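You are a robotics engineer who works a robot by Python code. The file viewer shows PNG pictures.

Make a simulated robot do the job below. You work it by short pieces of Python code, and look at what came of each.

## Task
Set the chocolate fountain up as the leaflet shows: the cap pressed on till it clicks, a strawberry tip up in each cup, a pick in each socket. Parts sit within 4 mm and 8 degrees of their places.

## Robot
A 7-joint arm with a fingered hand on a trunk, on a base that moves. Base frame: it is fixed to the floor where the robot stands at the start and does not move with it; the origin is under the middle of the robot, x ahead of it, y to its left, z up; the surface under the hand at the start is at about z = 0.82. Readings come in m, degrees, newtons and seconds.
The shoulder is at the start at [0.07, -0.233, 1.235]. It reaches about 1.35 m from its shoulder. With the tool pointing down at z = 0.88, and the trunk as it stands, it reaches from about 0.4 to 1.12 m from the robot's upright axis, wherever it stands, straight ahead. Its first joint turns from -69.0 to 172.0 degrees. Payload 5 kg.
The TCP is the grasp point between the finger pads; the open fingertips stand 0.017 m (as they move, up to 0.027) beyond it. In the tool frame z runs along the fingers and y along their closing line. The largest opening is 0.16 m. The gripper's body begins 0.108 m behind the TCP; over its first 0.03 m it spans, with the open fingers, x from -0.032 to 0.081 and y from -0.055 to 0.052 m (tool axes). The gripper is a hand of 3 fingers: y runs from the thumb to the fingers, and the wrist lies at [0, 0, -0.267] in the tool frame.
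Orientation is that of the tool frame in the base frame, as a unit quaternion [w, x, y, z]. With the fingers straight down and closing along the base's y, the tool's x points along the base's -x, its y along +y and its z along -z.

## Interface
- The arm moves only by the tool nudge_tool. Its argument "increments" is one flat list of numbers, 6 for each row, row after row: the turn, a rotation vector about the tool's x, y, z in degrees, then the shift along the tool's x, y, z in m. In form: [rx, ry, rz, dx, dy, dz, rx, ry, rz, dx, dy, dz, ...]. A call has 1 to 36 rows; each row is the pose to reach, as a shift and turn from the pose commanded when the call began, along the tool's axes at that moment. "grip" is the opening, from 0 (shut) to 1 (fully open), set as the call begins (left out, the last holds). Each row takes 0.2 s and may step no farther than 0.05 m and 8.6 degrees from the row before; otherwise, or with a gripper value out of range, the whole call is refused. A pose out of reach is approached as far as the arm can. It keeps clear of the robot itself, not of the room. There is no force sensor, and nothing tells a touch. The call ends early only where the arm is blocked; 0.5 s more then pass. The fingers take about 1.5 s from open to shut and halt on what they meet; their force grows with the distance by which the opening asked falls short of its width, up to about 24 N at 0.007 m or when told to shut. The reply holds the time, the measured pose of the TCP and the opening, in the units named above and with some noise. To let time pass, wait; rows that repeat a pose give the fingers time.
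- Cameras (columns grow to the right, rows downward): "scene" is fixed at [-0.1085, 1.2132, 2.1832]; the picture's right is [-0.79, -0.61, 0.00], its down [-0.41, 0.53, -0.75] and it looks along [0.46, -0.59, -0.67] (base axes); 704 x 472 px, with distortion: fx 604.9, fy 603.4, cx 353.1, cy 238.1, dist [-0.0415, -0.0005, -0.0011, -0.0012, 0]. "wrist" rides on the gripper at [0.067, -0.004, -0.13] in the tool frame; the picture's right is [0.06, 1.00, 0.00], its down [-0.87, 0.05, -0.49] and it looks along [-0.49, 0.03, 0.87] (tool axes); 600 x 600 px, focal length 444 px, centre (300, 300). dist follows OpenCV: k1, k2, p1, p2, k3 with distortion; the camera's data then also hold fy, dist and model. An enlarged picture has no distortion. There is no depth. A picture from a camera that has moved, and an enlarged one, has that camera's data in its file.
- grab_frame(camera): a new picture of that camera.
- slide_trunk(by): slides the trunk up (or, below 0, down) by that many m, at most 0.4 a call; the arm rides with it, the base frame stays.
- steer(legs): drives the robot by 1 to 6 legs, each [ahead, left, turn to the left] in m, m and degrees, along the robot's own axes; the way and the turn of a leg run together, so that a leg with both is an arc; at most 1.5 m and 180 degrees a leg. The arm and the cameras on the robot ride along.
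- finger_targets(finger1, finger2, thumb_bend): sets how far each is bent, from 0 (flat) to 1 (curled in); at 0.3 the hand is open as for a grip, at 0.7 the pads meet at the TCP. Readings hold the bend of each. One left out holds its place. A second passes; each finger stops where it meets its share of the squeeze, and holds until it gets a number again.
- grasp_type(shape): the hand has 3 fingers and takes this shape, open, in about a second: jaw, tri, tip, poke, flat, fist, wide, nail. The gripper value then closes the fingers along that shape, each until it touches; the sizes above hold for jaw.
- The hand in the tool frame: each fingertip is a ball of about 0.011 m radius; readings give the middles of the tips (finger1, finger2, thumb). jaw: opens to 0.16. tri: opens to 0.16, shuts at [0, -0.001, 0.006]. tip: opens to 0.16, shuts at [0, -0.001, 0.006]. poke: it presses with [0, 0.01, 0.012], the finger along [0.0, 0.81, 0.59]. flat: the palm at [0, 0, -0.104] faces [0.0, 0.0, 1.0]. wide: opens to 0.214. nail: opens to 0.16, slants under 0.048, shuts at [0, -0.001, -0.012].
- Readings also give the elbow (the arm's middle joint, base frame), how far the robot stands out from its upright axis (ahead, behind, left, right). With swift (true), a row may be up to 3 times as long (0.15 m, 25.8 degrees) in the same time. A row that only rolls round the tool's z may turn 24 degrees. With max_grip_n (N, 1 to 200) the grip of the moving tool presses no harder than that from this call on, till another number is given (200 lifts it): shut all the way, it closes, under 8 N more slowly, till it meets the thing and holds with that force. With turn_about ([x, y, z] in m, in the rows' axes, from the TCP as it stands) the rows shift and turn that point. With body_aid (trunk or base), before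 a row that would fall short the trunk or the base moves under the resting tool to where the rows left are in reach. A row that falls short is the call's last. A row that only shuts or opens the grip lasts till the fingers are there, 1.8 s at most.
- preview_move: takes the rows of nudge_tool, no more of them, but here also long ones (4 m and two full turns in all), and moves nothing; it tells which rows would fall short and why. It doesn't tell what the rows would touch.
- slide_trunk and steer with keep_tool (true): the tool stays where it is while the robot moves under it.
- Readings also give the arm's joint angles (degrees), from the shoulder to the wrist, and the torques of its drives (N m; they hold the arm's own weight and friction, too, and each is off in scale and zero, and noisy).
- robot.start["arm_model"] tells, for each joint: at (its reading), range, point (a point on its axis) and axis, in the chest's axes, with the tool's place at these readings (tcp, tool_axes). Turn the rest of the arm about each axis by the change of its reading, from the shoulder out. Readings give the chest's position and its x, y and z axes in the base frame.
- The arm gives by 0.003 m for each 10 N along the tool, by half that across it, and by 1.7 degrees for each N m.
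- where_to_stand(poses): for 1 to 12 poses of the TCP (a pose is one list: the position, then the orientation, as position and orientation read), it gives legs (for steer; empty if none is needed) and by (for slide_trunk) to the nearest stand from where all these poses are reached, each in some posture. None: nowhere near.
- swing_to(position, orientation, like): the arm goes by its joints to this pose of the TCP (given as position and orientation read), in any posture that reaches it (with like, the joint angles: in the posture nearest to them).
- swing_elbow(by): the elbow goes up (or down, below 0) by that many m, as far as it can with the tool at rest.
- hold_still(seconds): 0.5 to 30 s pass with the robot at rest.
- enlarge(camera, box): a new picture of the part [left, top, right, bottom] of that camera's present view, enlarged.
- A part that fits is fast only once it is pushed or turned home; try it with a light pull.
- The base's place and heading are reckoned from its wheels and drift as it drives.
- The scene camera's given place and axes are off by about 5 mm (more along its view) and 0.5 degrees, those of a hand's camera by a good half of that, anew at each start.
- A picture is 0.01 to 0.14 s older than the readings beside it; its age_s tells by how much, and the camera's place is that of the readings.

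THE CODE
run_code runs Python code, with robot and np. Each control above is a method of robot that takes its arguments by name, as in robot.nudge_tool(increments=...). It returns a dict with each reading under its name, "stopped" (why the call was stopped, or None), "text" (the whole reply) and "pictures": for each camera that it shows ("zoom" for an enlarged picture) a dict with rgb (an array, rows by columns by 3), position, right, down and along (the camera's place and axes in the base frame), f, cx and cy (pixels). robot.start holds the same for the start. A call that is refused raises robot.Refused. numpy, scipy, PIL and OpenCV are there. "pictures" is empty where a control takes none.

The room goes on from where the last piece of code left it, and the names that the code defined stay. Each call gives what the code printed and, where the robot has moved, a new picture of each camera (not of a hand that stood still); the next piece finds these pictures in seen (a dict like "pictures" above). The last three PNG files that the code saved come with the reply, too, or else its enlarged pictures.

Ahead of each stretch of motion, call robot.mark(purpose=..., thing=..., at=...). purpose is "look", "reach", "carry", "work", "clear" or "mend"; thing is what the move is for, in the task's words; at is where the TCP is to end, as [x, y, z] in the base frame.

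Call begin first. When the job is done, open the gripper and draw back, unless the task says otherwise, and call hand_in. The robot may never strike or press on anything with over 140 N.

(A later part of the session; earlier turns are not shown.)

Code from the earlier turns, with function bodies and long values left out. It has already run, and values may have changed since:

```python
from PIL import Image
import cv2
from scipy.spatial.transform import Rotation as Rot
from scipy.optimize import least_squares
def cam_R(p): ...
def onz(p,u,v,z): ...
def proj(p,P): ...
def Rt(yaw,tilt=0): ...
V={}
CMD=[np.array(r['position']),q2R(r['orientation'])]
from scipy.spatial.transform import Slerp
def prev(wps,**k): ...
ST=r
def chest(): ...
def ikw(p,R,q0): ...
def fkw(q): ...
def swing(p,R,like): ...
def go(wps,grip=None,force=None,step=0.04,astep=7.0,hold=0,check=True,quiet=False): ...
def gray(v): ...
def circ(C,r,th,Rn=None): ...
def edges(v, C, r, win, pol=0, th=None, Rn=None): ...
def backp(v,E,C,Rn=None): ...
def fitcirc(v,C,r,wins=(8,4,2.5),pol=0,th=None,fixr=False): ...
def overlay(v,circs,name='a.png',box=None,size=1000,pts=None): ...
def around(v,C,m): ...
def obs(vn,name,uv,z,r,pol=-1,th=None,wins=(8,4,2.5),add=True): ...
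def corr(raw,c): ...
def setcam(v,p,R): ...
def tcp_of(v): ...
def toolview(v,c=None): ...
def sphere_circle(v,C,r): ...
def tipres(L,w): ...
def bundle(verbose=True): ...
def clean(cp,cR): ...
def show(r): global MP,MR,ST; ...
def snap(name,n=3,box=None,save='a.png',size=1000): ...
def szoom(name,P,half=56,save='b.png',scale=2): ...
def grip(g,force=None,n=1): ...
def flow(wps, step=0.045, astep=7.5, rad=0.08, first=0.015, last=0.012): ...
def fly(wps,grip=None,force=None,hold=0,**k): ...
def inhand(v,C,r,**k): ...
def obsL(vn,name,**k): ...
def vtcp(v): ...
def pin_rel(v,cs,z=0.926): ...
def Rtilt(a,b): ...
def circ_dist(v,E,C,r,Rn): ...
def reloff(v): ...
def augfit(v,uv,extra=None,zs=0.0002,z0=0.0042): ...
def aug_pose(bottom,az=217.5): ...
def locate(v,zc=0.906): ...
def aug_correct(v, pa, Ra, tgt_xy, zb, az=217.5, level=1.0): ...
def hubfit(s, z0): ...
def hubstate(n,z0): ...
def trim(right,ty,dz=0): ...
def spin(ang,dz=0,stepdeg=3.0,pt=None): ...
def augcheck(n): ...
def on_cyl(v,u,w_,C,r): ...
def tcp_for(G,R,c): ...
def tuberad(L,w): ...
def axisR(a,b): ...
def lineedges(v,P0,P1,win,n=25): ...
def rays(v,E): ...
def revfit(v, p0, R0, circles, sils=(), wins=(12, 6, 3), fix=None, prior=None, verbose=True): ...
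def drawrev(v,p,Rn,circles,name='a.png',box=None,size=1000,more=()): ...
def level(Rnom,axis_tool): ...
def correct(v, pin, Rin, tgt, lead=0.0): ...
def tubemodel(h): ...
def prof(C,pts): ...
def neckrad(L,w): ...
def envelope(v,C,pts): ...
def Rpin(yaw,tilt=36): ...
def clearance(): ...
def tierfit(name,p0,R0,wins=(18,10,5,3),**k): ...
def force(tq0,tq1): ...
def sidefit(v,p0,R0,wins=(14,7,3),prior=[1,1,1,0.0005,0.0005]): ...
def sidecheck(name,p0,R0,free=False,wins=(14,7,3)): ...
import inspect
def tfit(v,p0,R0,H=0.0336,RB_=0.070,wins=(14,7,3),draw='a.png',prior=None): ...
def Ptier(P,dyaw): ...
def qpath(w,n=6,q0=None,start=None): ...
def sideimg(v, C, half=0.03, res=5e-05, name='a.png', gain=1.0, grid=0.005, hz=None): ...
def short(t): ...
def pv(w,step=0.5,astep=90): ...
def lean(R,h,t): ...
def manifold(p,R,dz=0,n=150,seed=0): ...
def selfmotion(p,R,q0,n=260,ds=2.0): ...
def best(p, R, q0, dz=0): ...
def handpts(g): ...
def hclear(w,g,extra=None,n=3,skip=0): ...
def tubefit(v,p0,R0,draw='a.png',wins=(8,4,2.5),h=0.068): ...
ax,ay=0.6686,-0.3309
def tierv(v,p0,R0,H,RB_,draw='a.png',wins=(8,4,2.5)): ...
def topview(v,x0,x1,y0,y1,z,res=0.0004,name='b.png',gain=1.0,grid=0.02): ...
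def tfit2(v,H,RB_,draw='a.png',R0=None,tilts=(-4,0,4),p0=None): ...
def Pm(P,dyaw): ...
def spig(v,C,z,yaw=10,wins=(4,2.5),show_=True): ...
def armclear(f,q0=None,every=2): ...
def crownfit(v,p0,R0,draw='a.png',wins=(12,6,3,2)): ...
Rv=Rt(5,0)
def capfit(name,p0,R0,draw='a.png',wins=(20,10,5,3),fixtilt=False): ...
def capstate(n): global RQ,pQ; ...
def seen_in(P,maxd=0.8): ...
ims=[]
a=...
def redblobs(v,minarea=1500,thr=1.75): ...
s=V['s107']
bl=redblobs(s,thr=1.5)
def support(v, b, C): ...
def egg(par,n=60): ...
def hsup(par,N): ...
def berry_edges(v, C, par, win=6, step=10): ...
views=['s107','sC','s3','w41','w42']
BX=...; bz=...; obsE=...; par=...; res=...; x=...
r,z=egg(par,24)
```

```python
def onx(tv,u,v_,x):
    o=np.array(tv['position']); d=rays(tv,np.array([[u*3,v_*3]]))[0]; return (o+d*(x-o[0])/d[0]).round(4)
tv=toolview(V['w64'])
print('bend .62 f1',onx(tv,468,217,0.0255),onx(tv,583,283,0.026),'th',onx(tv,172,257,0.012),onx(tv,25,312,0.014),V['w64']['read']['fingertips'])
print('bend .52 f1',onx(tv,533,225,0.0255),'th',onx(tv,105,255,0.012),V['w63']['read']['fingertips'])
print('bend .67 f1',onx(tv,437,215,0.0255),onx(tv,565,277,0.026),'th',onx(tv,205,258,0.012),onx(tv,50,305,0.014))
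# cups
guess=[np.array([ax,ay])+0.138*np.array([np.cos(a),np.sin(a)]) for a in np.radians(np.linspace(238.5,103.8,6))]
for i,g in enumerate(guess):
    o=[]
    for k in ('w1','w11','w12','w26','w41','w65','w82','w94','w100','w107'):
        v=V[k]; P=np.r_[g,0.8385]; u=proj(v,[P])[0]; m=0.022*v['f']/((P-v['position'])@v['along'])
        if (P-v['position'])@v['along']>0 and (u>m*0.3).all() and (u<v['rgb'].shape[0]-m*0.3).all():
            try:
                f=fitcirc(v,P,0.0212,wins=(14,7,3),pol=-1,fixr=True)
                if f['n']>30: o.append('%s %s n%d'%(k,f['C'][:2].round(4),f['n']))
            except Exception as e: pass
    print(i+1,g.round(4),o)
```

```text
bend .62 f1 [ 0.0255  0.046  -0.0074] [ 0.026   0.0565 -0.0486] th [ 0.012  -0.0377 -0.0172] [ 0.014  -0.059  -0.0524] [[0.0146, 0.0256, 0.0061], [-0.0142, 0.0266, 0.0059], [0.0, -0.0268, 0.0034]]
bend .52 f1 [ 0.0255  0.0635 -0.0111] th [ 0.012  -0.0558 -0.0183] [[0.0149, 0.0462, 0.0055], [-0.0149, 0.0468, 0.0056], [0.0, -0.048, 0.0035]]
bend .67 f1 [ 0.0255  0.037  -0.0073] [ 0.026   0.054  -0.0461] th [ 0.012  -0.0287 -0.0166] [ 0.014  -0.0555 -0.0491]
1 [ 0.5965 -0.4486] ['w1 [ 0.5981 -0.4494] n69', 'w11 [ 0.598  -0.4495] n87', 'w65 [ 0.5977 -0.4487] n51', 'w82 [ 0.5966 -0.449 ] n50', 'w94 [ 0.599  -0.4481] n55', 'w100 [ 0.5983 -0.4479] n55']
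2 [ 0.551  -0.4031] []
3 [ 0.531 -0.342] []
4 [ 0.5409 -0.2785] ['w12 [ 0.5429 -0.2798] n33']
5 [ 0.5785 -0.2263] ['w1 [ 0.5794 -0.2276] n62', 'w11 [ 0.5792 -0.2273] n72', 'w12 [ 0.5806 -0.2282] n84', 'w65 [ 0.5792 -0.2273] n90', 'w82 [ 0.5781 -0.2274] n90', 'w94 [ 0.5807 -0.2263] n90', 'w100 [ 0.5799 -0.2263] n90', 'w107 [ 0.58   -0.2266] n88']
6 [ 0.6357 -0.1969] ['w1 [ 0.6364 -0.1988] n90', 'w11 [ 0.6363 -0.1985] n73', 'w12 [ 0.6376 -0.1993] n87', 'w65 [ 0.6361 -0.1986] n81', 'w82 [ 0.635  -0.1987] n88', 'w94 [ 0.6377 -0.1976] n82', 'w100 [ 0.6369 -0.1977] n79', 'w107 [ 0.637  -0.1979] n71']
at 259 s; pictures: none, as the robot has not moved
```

```python
C0=np.array([0.6683,-0.3313]); CANG=np.linspace(239.2,103.4,6); CUP=np.array([C0+0.1368*np.array([np.cos(a),np.sin(a)]) for a in np.radians(CANG)]); print(CUP.round(4))
SOCK=np.array([[0.659,-0.4678],[0.6999,-0.1993]])
def hand2(y):
    P=[]
    def seg(a,b,ra,rb,n=5):
        for t in np.linspace(0,1,n): P.append(np.r_[np.array(a)*(1-t)+np.array(b)*t,ra*(1-t)+rb*t])
    for x in (0.015,-0.015):
        t=(x,y,0.006); d=(x,y+0.0205,-0.008); m=(x,0.049+0.35*y,-0.049); b=(x,0.04,-0.11)
        seg(t,d,0.011,0.013); seg(d,m,0.013,0.015); seg(m,b,0.015,0.016)
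    t=(0,-y,0.004); d=(0,-y-0.012,-0.017); m=(0,-0.048-0.45*y,-0.052); b=(0,-0.04,-0.11)
    seg(t,d,0.011,0.0135); seg(d,m,0.0135,0.016); seg(m,b,0.016,0.018)
    P+=[[0.067,-0.004,-0.135,0.028],[0.04,0,-0.14,0.03],[0,0,-0.145,0.036],[0,0.025,-0.135,0.033],[0,-0.025,-0.135,0.033],[0,0,-0.19,0.045],[0,0,-0.23,0.05],[0,0,-0.27,0.055]]
    return np.array(P)
er,ez=egg(par,30); ez=ez+bz-0.8228; keep=ez>=0; er,ez=er[keep],ez[keep]
def dberry(Q,xy,z0):
    rr=np.hypot(Q[:,0]-xy[0],Q[:,1]-xy[1]); return (np.hypot(np.maximum(0,rr[:,None]-er),Q[:,2:3]-z0-ez).min(1)-Q[:,3]).min()
def dcyl(Q,xy,r,z1,z0=0):
    return (np.hypot(np.maximum(0,np.hypot(Q[:,0]-xy[0],Q[:,1]-xy[1])-r),np.maximum(0,np.maximum(Q[:,2]-z1,z0-Q[:,2])))-Q[:,3]).min()
FT=[(0.080,0.86,0),(0.072,0.90,0),(0.100,0.927,0.895),(0.071,0.952,0),(0.062,0.962,0),(0.056,1.012,0),(0.043,1.067,0),(0.031,1.115,0),(0.012,1.145,0)]
def dfount(Q): return min(dcyl(Q,C0,*c) for c in FT)
def place(H,p,R): return np.c_[p+H[:,:3]@R.T,H[:,3]]
GH=0.0172; BY=0.003
def bpose(xy,z0,yaw): R=Rt(yaw,0); return np.r_[xy,z0+GH+0.006]-R[:,1]*BY,R
H=hand2(0.030)
for i in range(6):
    h=CANG[i]-180; o=[]
    for d in range(-30,41,10):
        m=[]
        for dz in (0,0.02,0.04,0.06):
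            p,R=bpose(CUP[i],0.8325+dz,h+d); Q=place(H,p,R)
            m.append((min([dberry(Q,CUP[j],0.8325) for j in range(i)]+[1]),min(dcyl(Q,s_,0.008,0.8735) for s_ in SOCK),dfount(Q)))
        o.append('%d:%s'%(h+d,(np.min(m,0)*1000).round(0).clip(-99,99).astype(int)))
    print('cup',i+1,' '.join(o))
```

```text
[[ 0.5983 -0.4488]
 [ 0.5523 -0.4039]
 [ 0.532  -0.3429]
 [ 0.5417 -0.2794]
 [ 0.5793 -0.2274]
 [ 0.6366 -0.1982]]
cup 1 29:[ 99  22 -11] 39:[99 14 -2] 49:[99  6  8] 59:[99 -1 14] 69:[99 -4 19] 79:[99 -3 13] 89:[99  1  2] 99:[99  9 -9]
cup 2 2:[ 20  84 -11] 12:[14 75 -2] 22:[ 8 65  8] 32:[ 3 57 14] 42:[ 0 51 19] 52:[ 1 47 13] 62:[ 4 46  2] 72:[10 49 -9]
cup 3 -25:[ 20  99 -11] -15:[14 99 -2] -5:[ 8 99  8] 4:[ 3 99 14] 14:[ 0 99 19] 24:[ 1 99 13] 34:[ 4 97  2] 44:[10 95 -9]
cup 4 -52:[ 20  99 -11] -42:[14 99 -2] -32:[ 8 99  8] -22:[ 3 99 14] -12:[ 0 99 19] -2:[ 1 99 13] 7:[ 4 99  2] 17:[10 99 -9]
cup 5 -79:[ 20  51 -11] -69:[14 50 -2] -59:[ 8 49  8] -49:[ 3 50 14] -39:[ 0 55 19] -29:[ 1 61 13] -19:[ 4 69  2] -9:[10 78 -9]
cup 6 -106:[ 20 -10 -11] -96:[14 -6 -2] -86:[ 8 -5  8] -76:[  3 -10  14] -66:[ 0 -8 19] -56:[ 1 -1 13] -46:[4 8 2] -36:[10 16 -9]
at 259 s; pictures: none, as the robot has not moved
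```

```python
import itertools
TZ=0.8228; yaws=np.arange(-80,91,5)
D=np.zeros((6,6,len(yaws)))+1
for i in range(6):
    for k,yw in enumerate(yaws):
        Qs=[place(H,*bpose(BX[i],TZ+dz,yw)) for dz in (0,0.01,0.02)]
        for j in range(6):
            if j!=i: D[i,j,k]=min(dberry(Q,BX[j],TZ) for Q in Qs)
PY=[CANG[i]-180-8 for i in range(5)]+[CANG[5]-180+28]; print(np.round(PY))
res_=[]
for perm in itertools.permutations(range(6)):
    tot=0; ch=[]
    for n,i in enumerate(perm):
        c=np.min([D[i,j] for j in perm[n+1:]]+[np.ones(len(yaws))],0); prevy=PY[n-1] if n else 5
        cost=np.maximum(0,0.014-c)*1000*20+np.abs(yaws-PY[n])*0.3+np.abs(yaws-prevy)*0.3
        k=np.argmin(cost); tot+=cost[k]; ch.append((i,int(yaws[k]),int(min(c[k],0.099)*1000)))
    res_.append((tot,ch))
res_.sort(key=lambda x:x[0]); [print(round(r[0]),r[1]) for r in res_[:8]]
s=V['s107']; print('tray corners',[onz(s,u/2,v_/2,0.832).round(3) for u,v_ in ((150,590),(780,50),(670,935))])
```

```text
[ 51.  24.  -3. -30. -57. -49.]
110 [(5, 20, 16), (4, 90, 13), (0, 0, 15), (1, -55, 15), (3, -25, 14), (2, -55, 99)]
128 [(5, 20, 16), (4, 90, 13), (0, 0, 15), (1, -55, 15), (2, 5, 14), (3, -55, 99)]
129 [(0, 0, 15), (5, 25, 18), (4, 90, 13), (1, -55, 15), (3, -25, 14), (2, -55, 99)]
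133 [(0, 0, 15), (1, 55, 15), (5, 20, 16), (4, 90, 13), (3, -25, 14), (2, -55, 99)]
140 [(5, 20, 16), (0, 0, 15), (4, 90, 13), (1, -55, 15), (3, -25, 14), (2, -55, 99)]
147 [(0, 0, 15), (5, 25, 18), (4, 90, 13), (1, -55, 15), (2, 5, 14), (3, -55, 99)]
149 [(0, 0, 15), (5, 25, 18), (1, 55, 15), (4, 90, 13), (3, -25, 14), (2, -55, 99)]
151 [(0, 0, 15), (1, 55, 15), (5, 20, 16), (4, 90, 13), (2, 5, 14), (3, -55, 99)]
tray corners [array([0.555, 0.162, 0.832]), array([ 0.538, -0.025,  0.832]), array([0.437, 0.174, 0.832])]
at 259 s; pictures: none, as the robot has not moved
```

```python
ims=[]
for k,z in (('w41',0.831),('s3',0.831)):
    ims.append(topview(V[k],0.40,0.58,-0.05,0.20,z,res=0.00022,name=None,gain=0.9,grid=0.01))
Image.fromarray(ims[0]).save('a.png'); Image.fromarray(ims[1]).save('b.png')
```

```text
at 259 s; pictures: a.png, b.png
```

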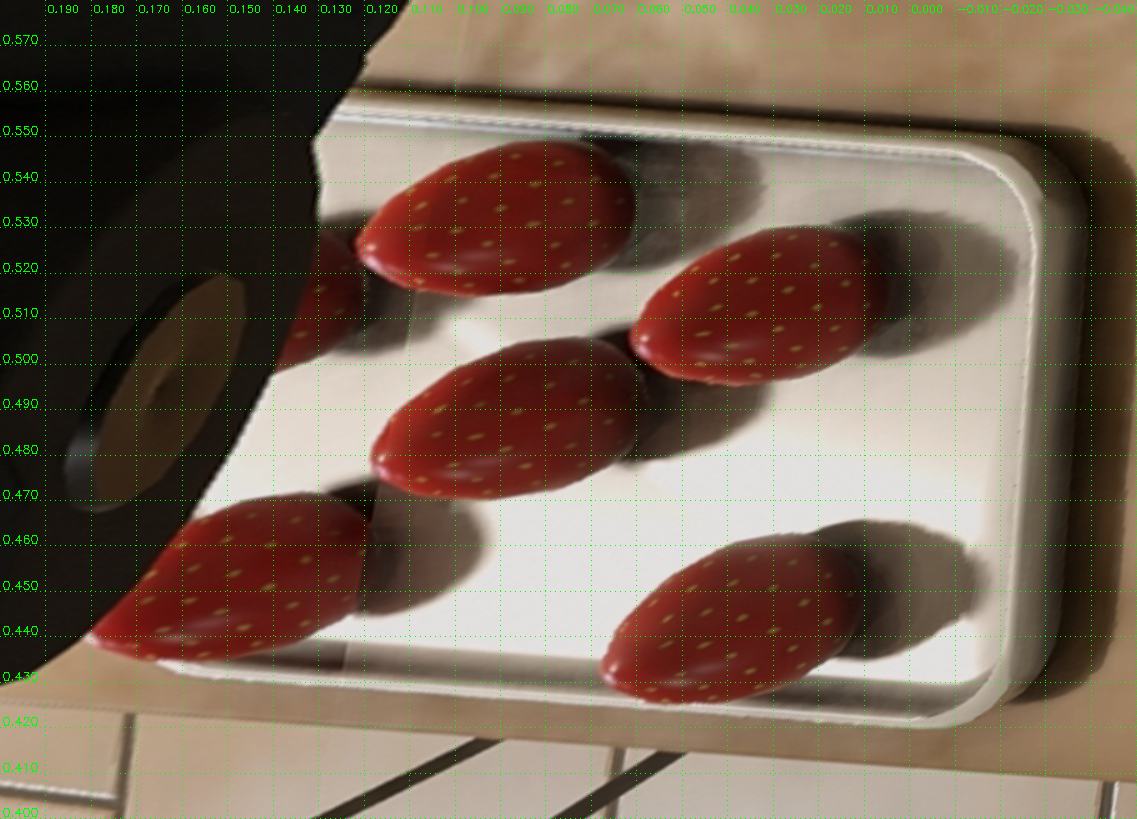

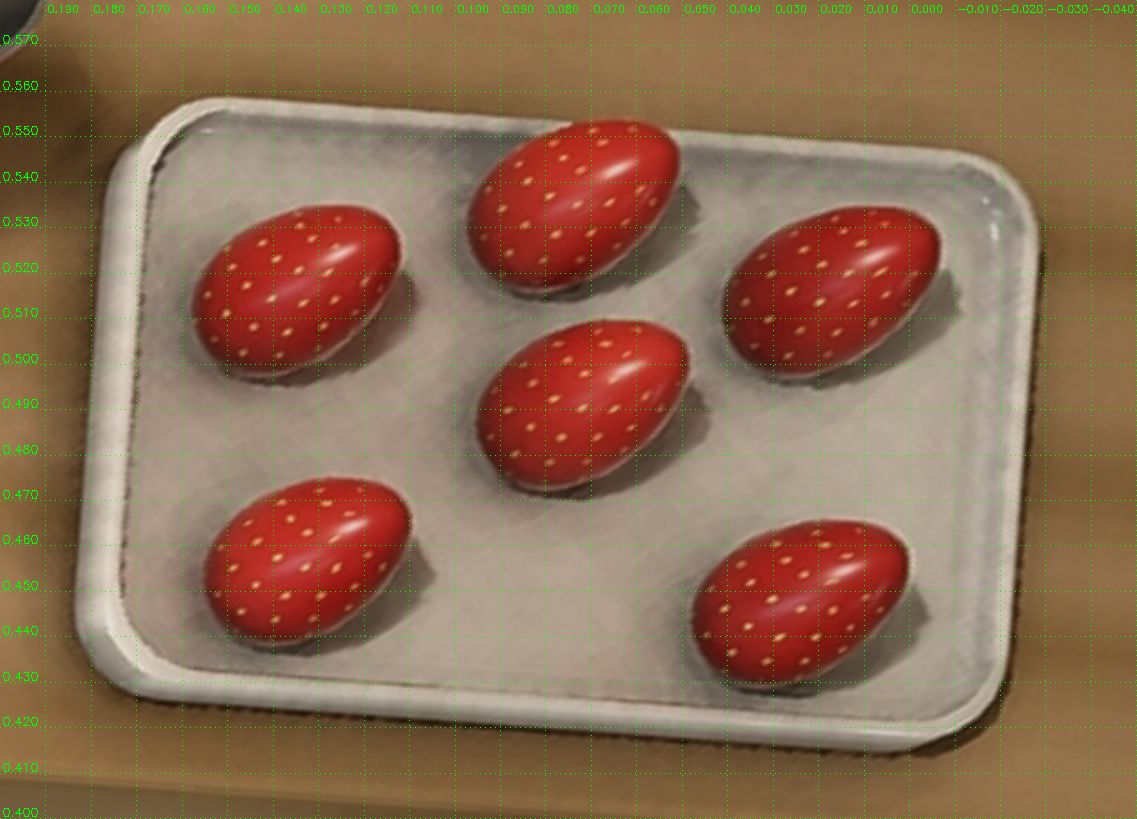

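```python
cor=np.array([[0.5585,0.1685],[0.5465,-0.0285],[0.4195,-0.0205],[0.4315,0.1765]]); RIM=np.vstack([cor[i]+np.linspace(0,1,80)[:,None]*(cor[(i+1)%4]-cor[i]) for i in range(4)])
def drim(Q): return (np.hypot(np.maximum(0,np.hypot(Q[:,0:1]-RIM[:,0],Q[:,1:2]-RIM[:,1])-0.0015),Q[:,2:3]-0.8303).min(1)-Q[:,3]).min()
DR=np.array([[min(drim(place(hand2(y),*bpose(BX[i],TZ,yw))) for y in (0.030,0.026,0.022)) for yw in yaws] for i in range(6)])
res_=[]
for perm in itertools.permutations(range(6)):
    tot=0; ch=[]
    for n,i in enumerate(perm):
        c=np.min([D[i,j] for j in perm[n+1:]]+[np.ones(len(yaws))],0); prevy=PY[n-1] if n else 5
        cost=np.maximum(0,0.011-c)*1000*15+np.maximum(0,0.003-DR[i])*1000*15+np.abs(yaws-PY[n])*0.3+np.abs(yaws-prevy)*0.3
        k=np.argmin(cost); tot+=cost[k]; ch.append((i,int(yaws[k]),int(min(c[k],0.099)*1000),round(DR[i,k]*1000,1).item()))
    res_.append((tot,ch))
res_.sort(key=lambda x:x[0]); [print(round(r[0]),r[1]) for r in res_[:8]]
for i in range(6): print(i,(DR[i]*1000).round(0).astype(int))
print(yaws)
```

```text
181 [(0, -5, 18, 1.9), (1, 80, 26, 3.2), (3, 15, 6, 3.2), (2, -10, 10, 33.8), (4, -25, 39, 3.0), (5, -25, 99, 4.1)]
181 [(0, -5, 18, 1.9), (1, 80, 26, 3.2), (3, 15, 6, 3.2), (2, -10, 10, 33.8), (5, -25, 23, 4.1), (4, -25, 99, 3.0)]
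186 [(0, -5, 18, 1.9), (1, 80, 26, 3.2), (2, -5, 7, 36.2), (3, 15, 9, 3.2), (4, -25, 39, 3.0), (5, -25, 99, 4.1)]
186 [(0, -5, 18, 1.9), (1, 80, 26, 3.2), (2, -5, 7, 36.2), (3, 15, 9, 3.2), (5, -25, 23, 4.1), (4, -25, 99, 3.0)]
200 [(0, -5, 18, 1.9), (1, 80, 26, 3.2), (2, -5, 7, 36.2), (5, -25, 23, 4.1), (3, 15, 9, 3.2), (4, -25, 99, 3.0)]
225 [(0, -5, 18, 1.9), (1, 80, 26, 3.2), (2, -5, 7, 36.2), (5, -25, 23, 4.1), (4, 45, 11, 3.9), (3, 15, 99, 3.2)]
229 [(0, -5, 18, 1.9), (1, 80, 26, 3.2), (3, 15, 6, 3.2), (4, -40, 12, 0.3), (2, -75, 13, 13.6), (5, -25, 99, 4.1)]
247 [(0, -5, 18, 1.9), (1, 80, 26, 3.2), (3, 15, 6, 3.2), (5, 15, 13, -1.3), (2, -55, 31, 15.2), (4, -25, 99, 3.0)]
0 [ 1  1  1  1  1  1  1  0  0  0  0  0  0  1  1  2  1  0 -1 -1 -1 -1 -1 -1 -1 -1 -1 -1 -1 -1 -1 -1 -1 -1 -1]
1 [ 2  1  0 -1 -1 -1 -1 -1 -1 -1 -1 -1 -1 -1 -1 -1 -1 -1 -1 -1 -1 -1 -1 -1 -1 -1 -1 -1  0  0  1  3  3  3  3]
2 [14 14 14 14 15 15 16 17 19 21 23 26 28 31 34 36 36 33 30 28 25 23 21 19 17 16 15 15 14 14 14 14 14 15 15]
3 [-1 -1 -1 -1 -1 -1 -1 -1 -1 -1 -1 -1 -1 -1 -1 -1  0  1  2  3  2  1  1  1  1  1  1  1  1  1  1  1  1  1  1]
4 [ 0 -1 -1 -1 -1 -1  0  0  0  1  2  3  4  6  8  8  8  8  9  9 10 11  9  7  5  4  3  2  2  1  1  1  1  1  1]
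5 [ 1  1  1  1  1  1  1  1  1  2  3  4  5  3  2  1  0 -1 -1 -1 -1 -1 -1 -1 -1 -1 -1 -1 -1 -1 -1 -1 -1 -1 -1]
[-80 -75 -70 -65 -60 -55 -50 -45 -40 -35 -30 -25 -20 -15 -10  -5   0   5  10  15  20  25  30  35  40  45  50  55  60  65  70  75  80  85  90]
at 259 s; pictures: none, as the robot has not moved
```

```python
GH=0.0185
for i in range(6):
    for k,yw in enumerate(yaws):
        Qs=[place(H,*bpose(BX[i],TZ+dz,yw)) for dz in (0,0.01,0.02)]
        for j in range(6):
            if j!=i: D[i,j,k]=min(dberry(Q,BX[j],TZ) for Q in Qs)
DR=np.array([[min(drim(place(hand2(y),*bpose(BX[i],TZ,yw))) for y in (0.030,0.026,0.022)) for yw in yaws] for i in range(6)])
res_=[]
for perm in itertools.permutations(range(6)):
    tot=0; ch=[]
    for n,i in enumerate(perm):
        c=np.min([D[i,j] for j in perm[n+1:]]+[np.ones(len(yaws))],0); prevy=PY[n-1] if n else 5
        cost=np.maximum(0,0.010-c)*1000*12+np.maximum(0,0.0025-DR[i])*1000*12+np.abs(yaws-PY[n])*0.3+np.abs(yaws-prevy)*0.3
        k=np.argmin(cost); tot+=cost[k]; ch.append((i,int(yaws[k]),int(min(c[k],0.099)*1000),round(DR[i,k]*1000,1).item()))
    res_.append((tot,ch))
res_.sort(key=lambda x:x[0]); [print(round(r[0]),r[1]) for r in res_[:6]]
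PLAN=res_[0][1]
for n,(i,yw,_,_) in enumerate(PLAN):
    p,R=bpose(BX[i],TZ,yw); p2,R2=bpose(CUP[n],0.8325,PY[n])
    print(n,i,pv([(np.array([0.56,-0.2,1.1]),Rv),(p+[0,0,0.1],R),(p,R),(p+[0,0,0.07],R),(np.array([0.49,-0.25,0.92]),R2),(p2+[0,0,0.05],R2),(p2,R2)],step=0.1,astep=30))
```

```text
102 [(0, 0, 15, 2.5), (1, 70, 24, 2.4), (3, 10, 7, 2.9), (2, -15, 10, 31.6), (4, -30, 36, 2.9), (5, -55, 99, 2.0)]
105 [(0, 0, 15, 2.5), (1, 70, 24, 2.4), (2, -5, 8, 36.4), (3, 15, 10, 4.1), (4, -30, 36, 2.9), (5, -55, 99, 2.0)]
107 [(0, 0, 15, 2.5), (1, 70, 24, 2.4), (3, 10, 7, 2.9), (2, -15, 10, 31.6), (5, -35, 18, 2.7), (4, -30, 99, 2.9)]
110 [(0, 0, 15, 2.5), (1, 70, 24, 2.4), (2, -5, 8, 36.4), (3, 15, 10, 4.1), (5, -35, 18, 2.7), (4, -30, 99, 2.9)]
117 [(0, 0, 15, 2.5), (1, 70, 24, 2.4), (3, 10, 7, 2.9), (4, -35, 10, 2.1), (2, -70, 10, 14.9), (5, -55, 99, 2.0)]
125 [(0, 0, 15, 2.5), (1, 70, 24, 2.4), (2, -5, 8, 36.4), (5, -30, 21, 3.7), (3, -55, 11, 0.3), (4, -30, 99, 2.9)]
0 0 every row is in reach | 
1 1 every row is in reach | 
2 3 every row is in reach | 
3 2 every row is in reach | 
4 4 every row is in reach | 
5 5 every row is in reach |
at 259 s; pictures: scene, wrist
```

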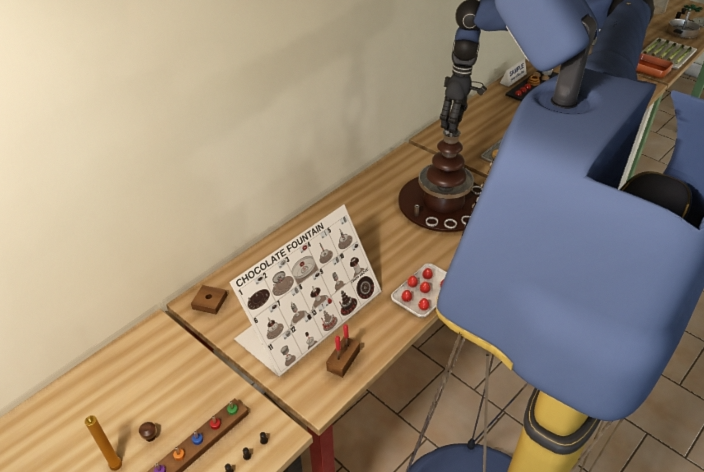

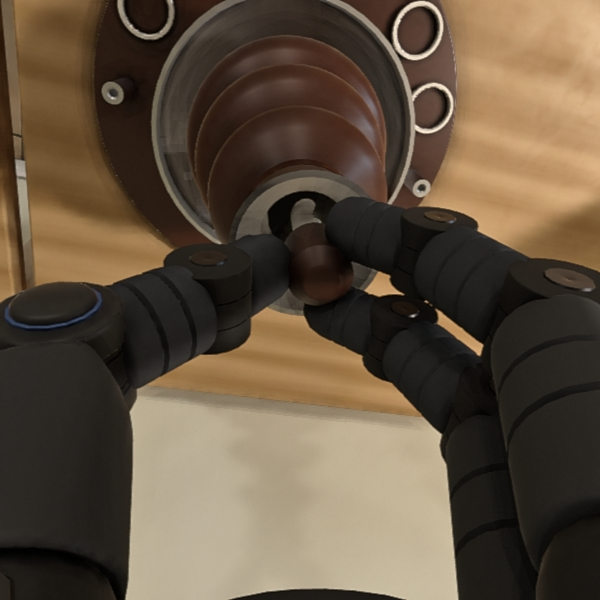

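```python
TOWER=[(0.17,0.832),(0.10,0.926),(0.075,0.955),(0.062,0.965),(0.056,1.012),(0.043,1.067),(0.030,1.114),(0.011,1.144)]; OBST=[(0.742,0.155,0.012,1.083),(0.70,0.155,0.02,1.02),(0.65,0.155,0.02,0.93)]
i,yw=PLAN[0][:2]; p,R=bpose(BX[i],TZ,yw)
w=[(CMD[0]+[-0.002,0.002,0.04],CMD[1]),(np.array([0.60,-0.20,1.16]),Rv),(p+[0.015,-0.03,0.14],R),(p+[0,0,0.036],R)]
f=flow(w,rad=0.06,first=0.012,last=0.008); print(hclear(f,0.25),armclear(f+[(p,R,1)],every=3))
robot.mark(purpose='clear',thing='cap',at=list(map(float,w[0][0])))
go([(CMD[0],CMD[1])],grip=0.25,force=6,hold=2)
assert ST['width']>0.03
robot.mark(purpose='reach',thing='strawberry',at=list(map(float,p)))
fly(w,rad=0.06,first=0.012,last=0.008); clearance()
v=snap('w110',save='a.png')
s=szoom('s110',[ax,ay,1.0],half=66)
```

```text
[  7.   6.   6.  24.  56.  87. 116. 147. 179. 191. 176. 157. 145. 140. 139. 141. 144. 147.] [9000. 9000.  321.  330.  293.  206.  191.]
t 260.9 stopped None tcp [ 0.667  -0.336   1.1346] err mm [-0.3 -0.4  0.1] (read [ 0.6  0.4 -1.5] ) rot [0.13 0.02 0.09] w 0.0426 bend [0.6, 0.6, 0.59] 
   q [116.0, 83.4, -124.2, 109.5, -78.9, 3.3, 20.0] tq [16.85, -19.88, 22.72, 0.98, 0.43, -0.18, 0.22] tips [[0.0154, 0.0306, 0.0059], [-0.0148, 0.0307, 0.0061], [-0.0004, -0.0324, 0.005]]
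t 265.0 stopped None tcp [0.4554 0.1342 0.8818] err mm [ 0.3 -0.4 -1.5] (read [ 1.2 -0.2 -1.7] ) rot [-0.02  0.04  0.09] w 0.0424 bend [0.6, 0.6, 0.59] 
   q [74.8, 34.0, -126.5, 133.5, -63.2, -39.5, 93.7] tq [29.85, 4.97, 13.47, 10.5, 0.47, -0.29, 0.18] tips [[0.0154, 0.0306, 0.0059], [-0.0148, 0.0307, 0.0061], [-0.0004, -0.0324, 0.005]]
elbow [ 0.63 -0.23  1.4 ] forearm axis to tower 0.287
at 265 s; pictures: scene, wrist, a.png, b.png
```

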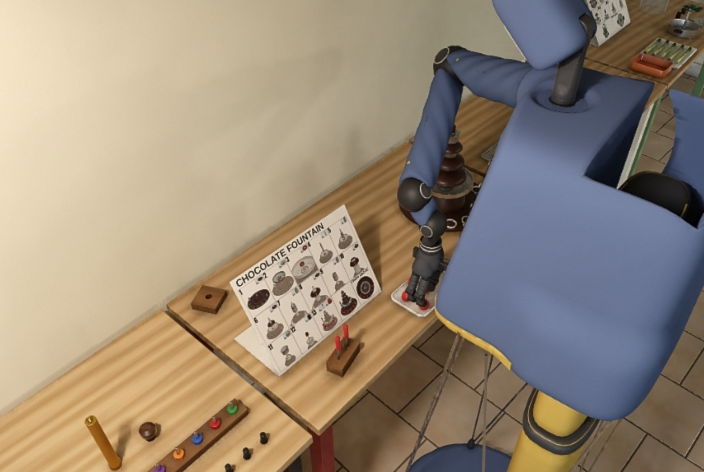

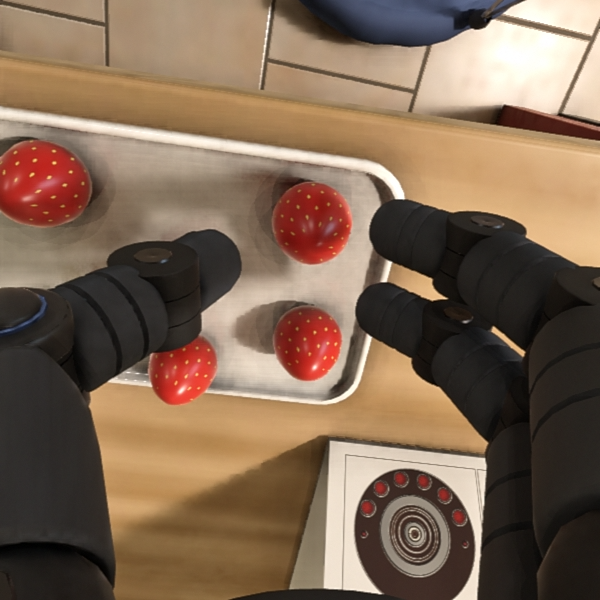

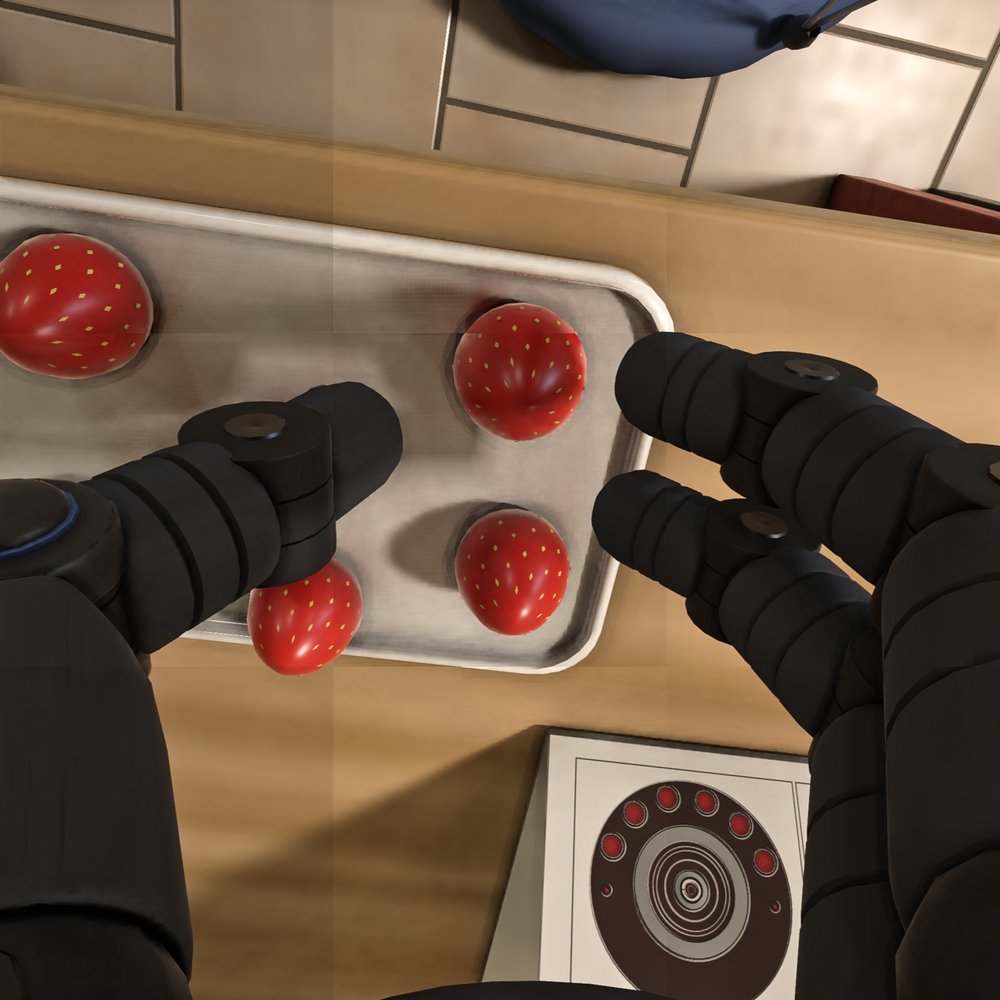

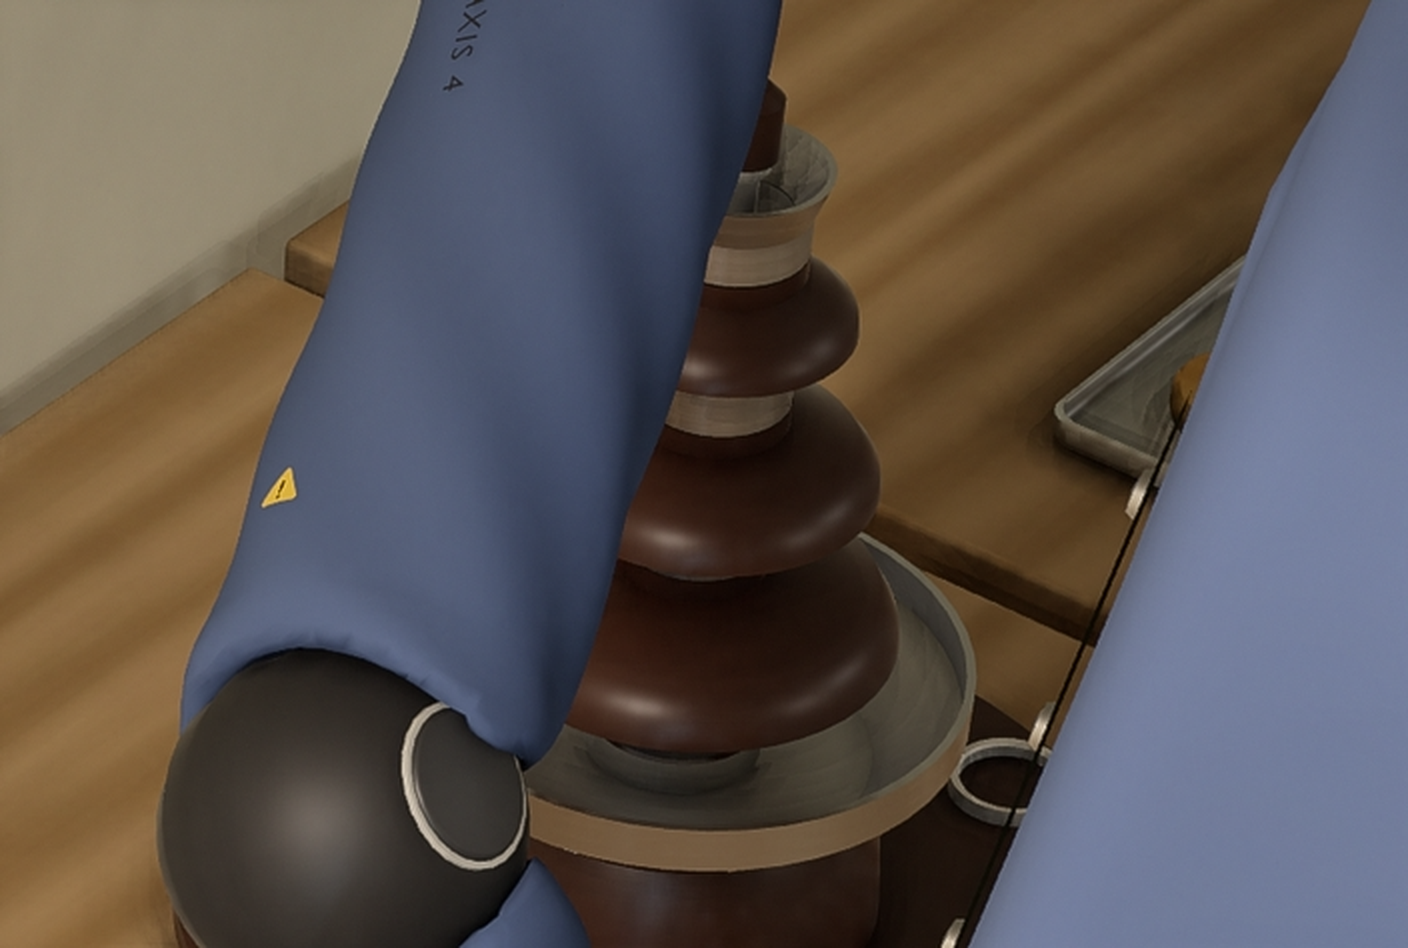

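```python
def bfit(v,C,wins=(30,12,5,3),freez=False,verbose=True):
    C=np.array(C,float)
    for win in wins:
        E=berry_edges(v,C,par,win,step=6)
        if len(E)<8: print('few edges',len(E)); return C,0
        f=lambda x:np.r_[(E[:,3]-E[:,:3]@x-hsup(par,E[:,:3]))*1000,(x[2]-C[2])*(0 if freez else 1e5)]
        s_=least_squares(f,C,x_scale=.001,loss='cauchy',f_scale=0.3); Cn=s_.x; r=f(Cn)[:-1]; C=Cn
    if verbose: print('berry',C.round(4),'n',int((np.abs(r)<0.4).sum()),'/',len(r),'med',np.median(r).round(2),np.median(np.abs(r)).round(2))
    return C,int((np.abs(r)<0.4).sum())
v=V['w110']; tp,tR=vtcp(v)
for j in (0,1,3,5):
    print(j,BX[j].round(4)); C,n=bfit(v,np.r_[BX[j],bz]); bfit(v,C,wins=(5,3),freez=True)
E=berry_edges(V['w42'],np.r_[BX[5],bz],par,5,step=6); r=(E[:,3]-E[:,:3]@np.r_[BX[5],bz]-hsup(par,E[:,:3]))*1000; k=np.argsort(E[:,2]); print(np.c_[np.degrees(np.arcsin(E[k,2])),r[k]].round(1)[:24].T)
```

```text
0 [0.4551 0.1377]
berry [0.4538 0.1385 0.8399] n 16 / 16 med 0.06 0.08
berry [0.4527 0.1383 0.8428] n 31 / 31 med 0.0 0.05
1 [0.5144 0.14  ]
berry [0.514  0.141  0.8399] n 33 / 33 med 0.01 0.05
berry [0.5136 0.1409 0.8403] n 35 / 35 med -0.0 0.06
3 [0.533  0.0795]
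berry [0.5327 0.0798 0.8399] n 34 / 34 med 0.03 0.05
berry [0.5323 0.0799 0.8404] n 34 / 34 med 0.01 0.05
5 [0.4457 0.03  ]
berry [0.4447 0.0299 0.8399] n 32 / 32 med 0.01 0.04
berry [0.4444 0.0305 0.8409] n 32 / 32 med -0.01 0.05
[[-56.  -55.6 -55.6 -54.2 -52.  -52.  -49.1 -49.1 -45.7 -45.7 -41.9 -41.9 -37.8 -37.8 -33.4 -33.4 -28.9 -28.8 -24.1 -24.  -19.2 -19.2 -14.3 -14.3]
 [ -0.2  -0.3  -0.2  -0.3  -0.2  -0.1  -0.    0.    0.    0.1  -0.2   0.4  -0.1   0.1   0.1   0.1  -1.3  -0.3  -0.3   0.3  -0.4   0.2  -0.5   0.4]]
at 265 s; pictures: none, as the robot has not moved
```

```python
BX[0]=[0.4541,0.1384]; BX[1]=[0.5141,0.1407]; BX[3]=[0.5328,0.0797]; BX[5]=[0.4450,0.0300]; BX[2]+=[-0.0004,0.0003]; BX[4]+=[-0.0004,0.0003]
pt,R=bpose(BX[0],TZ,0); p=CMD[0]+(pt-tp)
go([(p+[0,0,0.018],R),(p+[0,0,0.005],R),(p,R)])
go([(p,R)],grip=0,force=6,hold=4)
def held(name,draw='a.png'):
    v=snap(name,n=1,box=[235,185,395,345],save=None); tv=toolview(v); tp,tR=vtcp(v)
    # berry pose in the hand from its outline: centre and lean
    Rw=np.diag([1.,-1,-1]); wv={k:tv[k] for k in ('f','cx','cy','rgb')}; setcam(wv,Rw@np.array(tv['position']),Rw@cam_R(tv).T) if False else None
    return v
v=held('w111z'); Image.fromarray(v['rgb']).resize((900,900)).save('a.png'); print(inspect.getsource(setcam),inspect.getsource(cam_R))
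```

```text
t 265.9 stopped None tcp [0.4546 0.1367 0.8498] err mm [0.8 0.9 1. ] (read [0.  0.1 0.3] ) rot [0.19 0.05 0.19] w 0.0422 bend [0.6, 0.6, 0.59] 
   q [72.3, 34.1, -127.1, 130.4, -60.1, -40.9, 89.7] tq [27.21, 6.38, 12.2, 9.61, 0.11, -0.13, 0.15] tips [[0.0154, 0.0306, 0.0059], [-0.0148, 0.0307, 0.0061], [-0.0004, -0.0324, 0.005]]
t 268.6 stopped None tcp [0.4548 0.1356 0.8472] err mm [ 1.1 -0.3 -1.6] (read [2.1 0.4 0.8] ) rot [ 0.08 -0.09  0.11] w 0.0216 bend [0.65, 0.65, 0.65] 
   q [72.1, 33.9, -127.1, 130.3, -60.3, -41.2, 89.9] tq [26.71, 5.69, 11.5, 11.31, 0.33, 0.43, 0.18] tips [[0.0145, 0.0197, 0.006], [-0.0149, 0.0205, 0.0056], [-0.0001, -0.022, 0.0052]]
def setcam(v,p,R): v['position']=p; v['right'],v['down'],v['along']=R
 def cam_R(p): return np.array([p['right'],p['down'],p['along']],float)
at 269 s; pictures: scene, wrist, a.png
```

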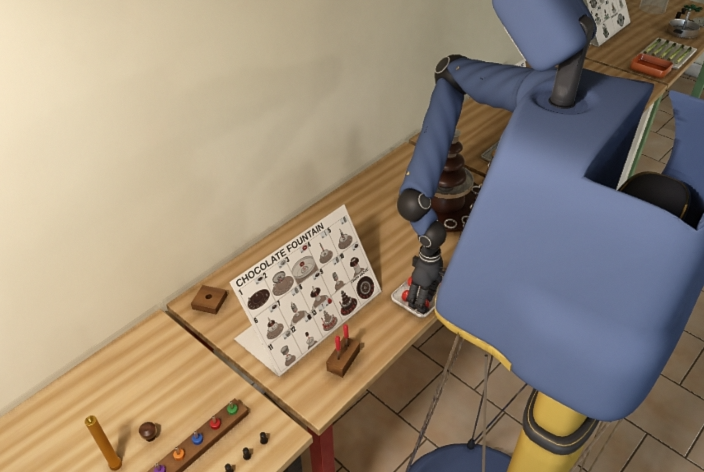

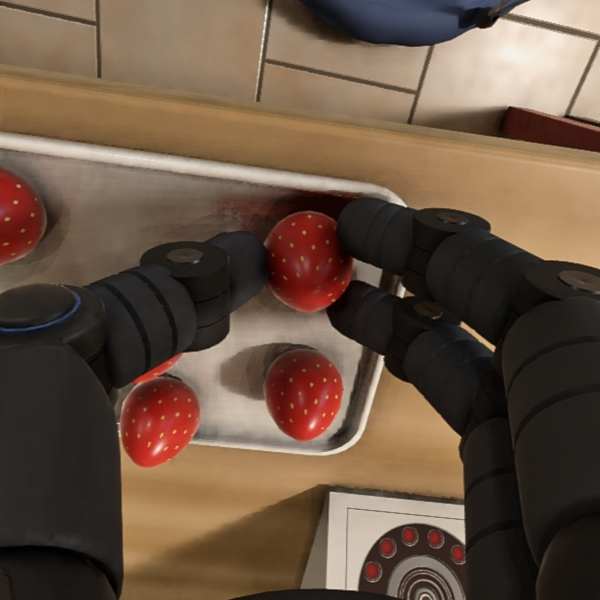

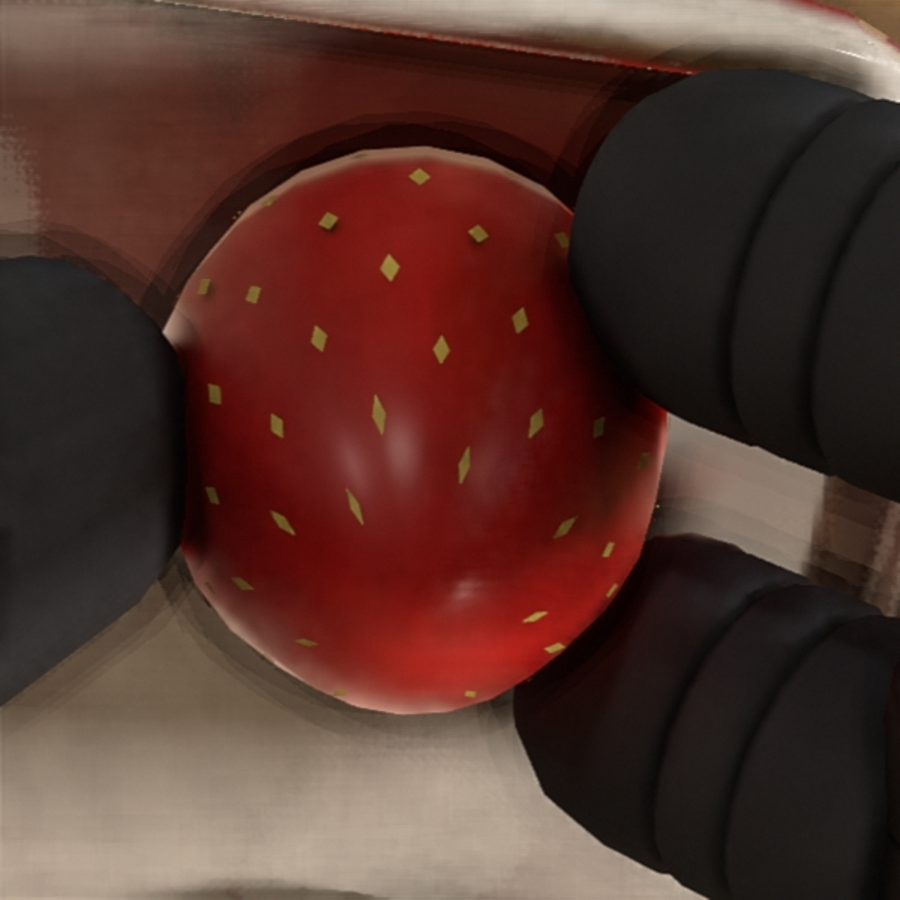

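```python
def seeds(v):
    im=cv2.GaussianBlur(v['rgb'].astype(np.float32),(0,0),0.8); R_,G_,B_=im[...,0],im[...,1],im[...,2]
    red=((R_>2.0*G_)&(R_>30)).astype(np.uint8); n,lab,st,_=cv2.connectedComponentsWithStats(cv2.morphologyEx(red,cv2.MORPH_CLOSE,np.ones((15,15),np.uint8)))
    y=((G_>0.55*R_)&(G_>1.45*B_)&(G_>30)).astype(np.uint8); n2,lab2,st2,cen=cv2.connectedComponentsWithStats(y); out=[]
    for k in range(1,n2):
        if 10<st2[k,4]<400:
            ring=cv2.dilate((lab2==k).astype(np.uint8),np.ones((11,11),np.uint8))-cv2.dilate((lab2==k).astype(np.uint8),np.ones((7,7),np.uint8))
            if red[ring>0].mean()>0.8: out.append(cen[k]+0.5)
    return np.array(out).reshape(-1,2)
def onegg(v,px,C):
    r,z=egg(par,200); o=np.array(v['position']); out=[]
    for d in rays(v,px):
        t0=(C-o)@d; ts=np.linspace(t0-0.025,t0+0.002,700); P=o+ts[:,None]*d-C
        ins=np.hypot(P[:,0],P[:,1])<np.interp(P[:,2],z[::-1],r[::-1],left=0,right=0)
        out.append(P[np.argmax(ins)] if ins.any() else [np.nan]*3)
    return np.array(out)
BOX=[235,185,395,345]
def bref(name,Cw):
    # reference: the berry stands upright at Cw (world); returns its seeds and its pose in the tool
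    v=V[name]; tp,tR=vtcp(v); C,n=bfit(v,Cw,wins=(25,10,5,3)); px=seeds(v); M=onegg(v,px,C); ok=~np.isnan(M[:,0])
    return dict(M=M[ok],p=tR.T@(C-tp),R=tR.T)
def btrack(name,ref,guess=None,draw='a.png'):
    v=V[name]; tv=toolview(v); tp,tR=vtcp(v); px=seeds(v); p,R=guess or (ref['p'],ref['R']); x=np.r_[p,0,0,0]
    pr=lambda x,M:proj(tv,x[:3]+M@(Rot.from_rotvec(x[3:]).as_matrix()@R).T)
    for th in (22,10,4):
        U=pr(x,ref['M']); d=np.linalg.norm(U[:,None]-px[None],axis=2); j=d.argmin(1); ok=d.min(1)<th
        if ok.sum()<5: print('LOST',ok.sum()); break
        x=least_squares(lambda x:(pr(x,ref['M'][ok])-px[j[ok]]).ravel(),x,x_scale=[.001]*3+[.02]*3,loss='cauchy',f_scale=1.5).x
    p=x[:3]; R2=Rot.from_rotvec(x[3:]).as_matrix()@R; a=tR@R2[:,2]
    print(' seeds',ok.sum(),'/',len(ref['M']),'rms',np.sqrt(np.mean((pr(x,ref['M'][ok])-px[j[ok]])**2)).round(2),'in hand',p.round(4),'moved mm',((p-ref['p'])*1000).round(1),'centre',(tp+tR@p).round(4),'tilt',np.degrees(np.arccos(a[2])).round(1),a[:2].round(3))
    if draw: overlay(tv,[],draw,size=700,pts=p+ref['M']@R2.T)
    return p,R2
V['w111z']['rgb'].shape
ref=bref('w111z',np.r_[BX[0],bz]); print(len(ref['M']),ref['p'])
p2,R2=bpose(CUP[0],0.8325,PY[0]); robot.mark(purpose='carry',thing='strawberry',at=list(map(float,p2)))
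fly([(CMD[0]+[0.002,-0.004,0.055],R)],step=0.025,first=0.008,last=0.014)
snap('w112z',n=1,box=BOX,save=None); pb,Rb=btrack('w112z',ref)
```

```text
berry [0.4545 0.1379 0.8399] n 10 / 10 med -0.01 0.04
22 [0.0003 0.0023 0.0074]
t 269.9 stopped None tcp [0.4572 0.1316 0.9018] err mm [ 1.4 -0.3 -2. ] (read [ 0.9 -0.  -1.5] ) rot [ 0.08 -0.11  0.2 ] w 0.0204 bend [0.65, 0.65, 0.65] 
   q [76.9, 34.3, -126.3, 135.7, -64.5, -38.4, 95.8] tq [29.23, 3.9, 13.24, 10.07, 0.35, -0.18, 0.2] tips [[0.0145, 0.0197, 0.006], [-0.0149, 0.0205, 0.0056], [-0.0002, -0.023, 0.0057]]
 seeds 20 / 22 rms 0.32 in hand [0.0004 0.0021 0.0079] moved mm [ 0.1 -0.2  0.5] centre [0.4568 0.1337 0.8939] tilt 0.7 [-0.012  0.003]
at 270 s; pictures: scene, wrist, a.png
```

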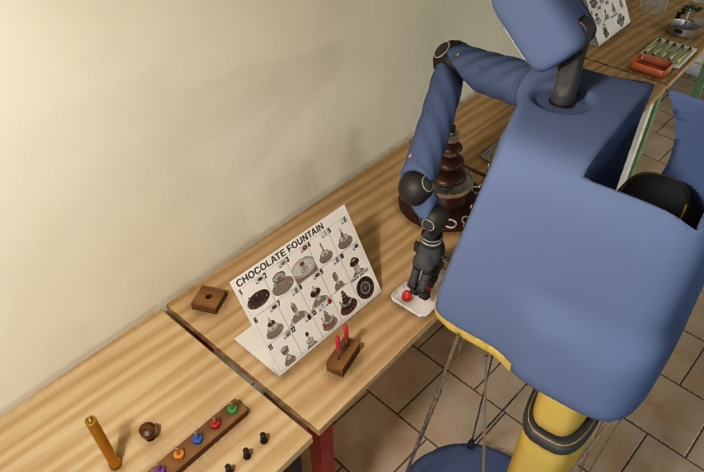

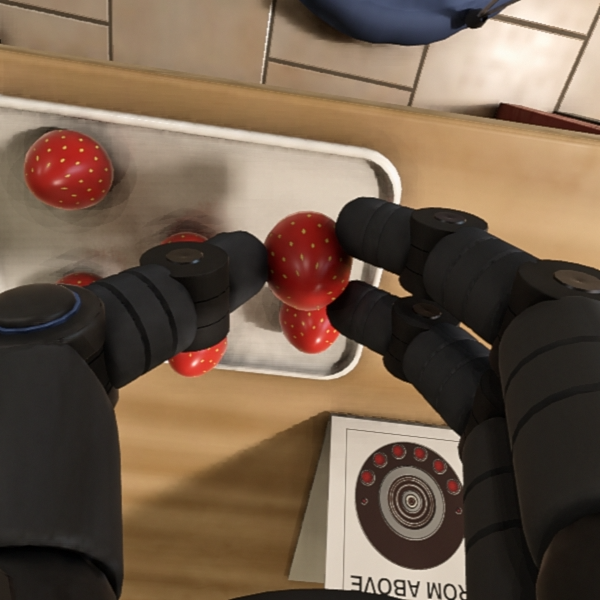

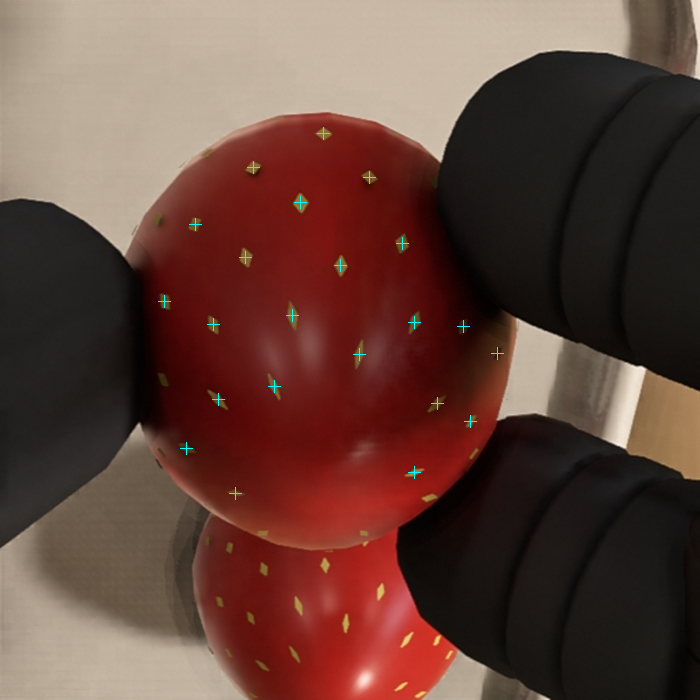

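```python
BH=bz-TZ   # centre above the base
placed=[]
def pathclear(f,y,berry=True,skip=()):
    H_=hand2(y); out=[]
    if berry: H_=np.vstack([H_,[0,0.0022,0.0125,0.0157]])
    pp,Rp_=CMD
    for p,R,_ in f:
        m=9
        for t in (0.5,1):
            Q=place(H_,pp+(p-pp)*t,R if t==1 else Slerp([0,1],Rot.from_matrix([Rp_,R]))([0.5])[0].as_matrix())
            m=min([m,dfount(Q)]+[dcyl(Q,s_,0.008,zs) for s_,zs in zip(SOCK,SOCKZ)]+[dberry(Q,CUP[j],0.8325) for j in placed if j not in skip]+[dberry(Q,BX[j],TZ) for j in left if j+10 not in skip])
        out.append(m); pp,Rp_=p,R
    return (np.array(out)*1000).round(0).astype(int)
SOCKZ=[0.8735,0.8735]; left=[1,2,3,4,5]
def pol(a,r,z): return np.r_[C0+r*np.array([np.cos(np.radians(a)),np.sin(np.radians(a))]),z]
def over(n,dz):
    R=Rt(PY[n],0); return np.r_[CUP[n],0.8325+BH+dz]-R@pb,R
w=[(np.array([0.465,-0.10,0.908]),Rt(3,0)),(pol(185,0.195,0.908),Rt(15,0)),(pol(222,0.175,0.905),Rt(38,0)),over(0,0.04),over(0,0.013)]
f=flow(w,rad=0.06,first=0.014,last=0.008); print(len(f),pathclear(f,0.022),armclear(f,every=3))
fly(w,rad=0.06,first=0.014,last=0.008)
snap('w113z',n=1,box=BOX,save=None); pb,Rb=btrack('w113z',ref,(pb,Rb),draw=None)
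v=snap('w113',save=None); tp,tR=vtcp(v)
def cupfit(v,xy,z=0.8385):
    f=fitcirc(v,np.r_[xy,z],0.0212,wins=(20,9,4),pol=-1,fixr=True); print('cup',f['C'].round(4),f['n'],round(f['rms'],2)); return f
f=cupfit(v,CUP[0]); overlay(v,[(f['C'],0.0212),(f['C'],0.0176)],box=around(v,f['C'],0.09),pts=[tp+tR@pb]);
```

```text
18 [ 41  28  22  23  43  68 101 101  84  75  71  63  52  45  34  16   9   9] [214. 280. 253. 185. 157. 123. 110.]
t 274.6 stopped None tcp [ 0.6011 -0.4498  0.8696] err mm [ 1.   0.  -0.9] (read [-0.  -0.6 -1.3] ) rot [-0.09 -0.02 -0.28] w 0.0194 bend [0.66, 0.66, 0.65] 
   q [76.9, 82.3, -116.1, 93.9, -50.9, -4.6, -40.6] tq [15.08, 13.65, 18.72, 1.52, 0.29, -0.29, 0.2] tips [[0.0151, 0.0191, 0.0055], [-0.0145, 0.0185, 0.0066], [0.0004, -0.0214, 0.0048]]
 seeds 18 / 22 rms 0.28 in hand [-0.      0.0019  0.0088] moved mm [-0.3 -0.4  1.4] centre [ 0.5997 -0.4486  0.8608] tilt 1.1 [ 0.019 -0.001]
cup [ 0.5986 -0.4491  0.8385] 24 0.66
at 275 s; pictures: scene, wrist, a.png
```

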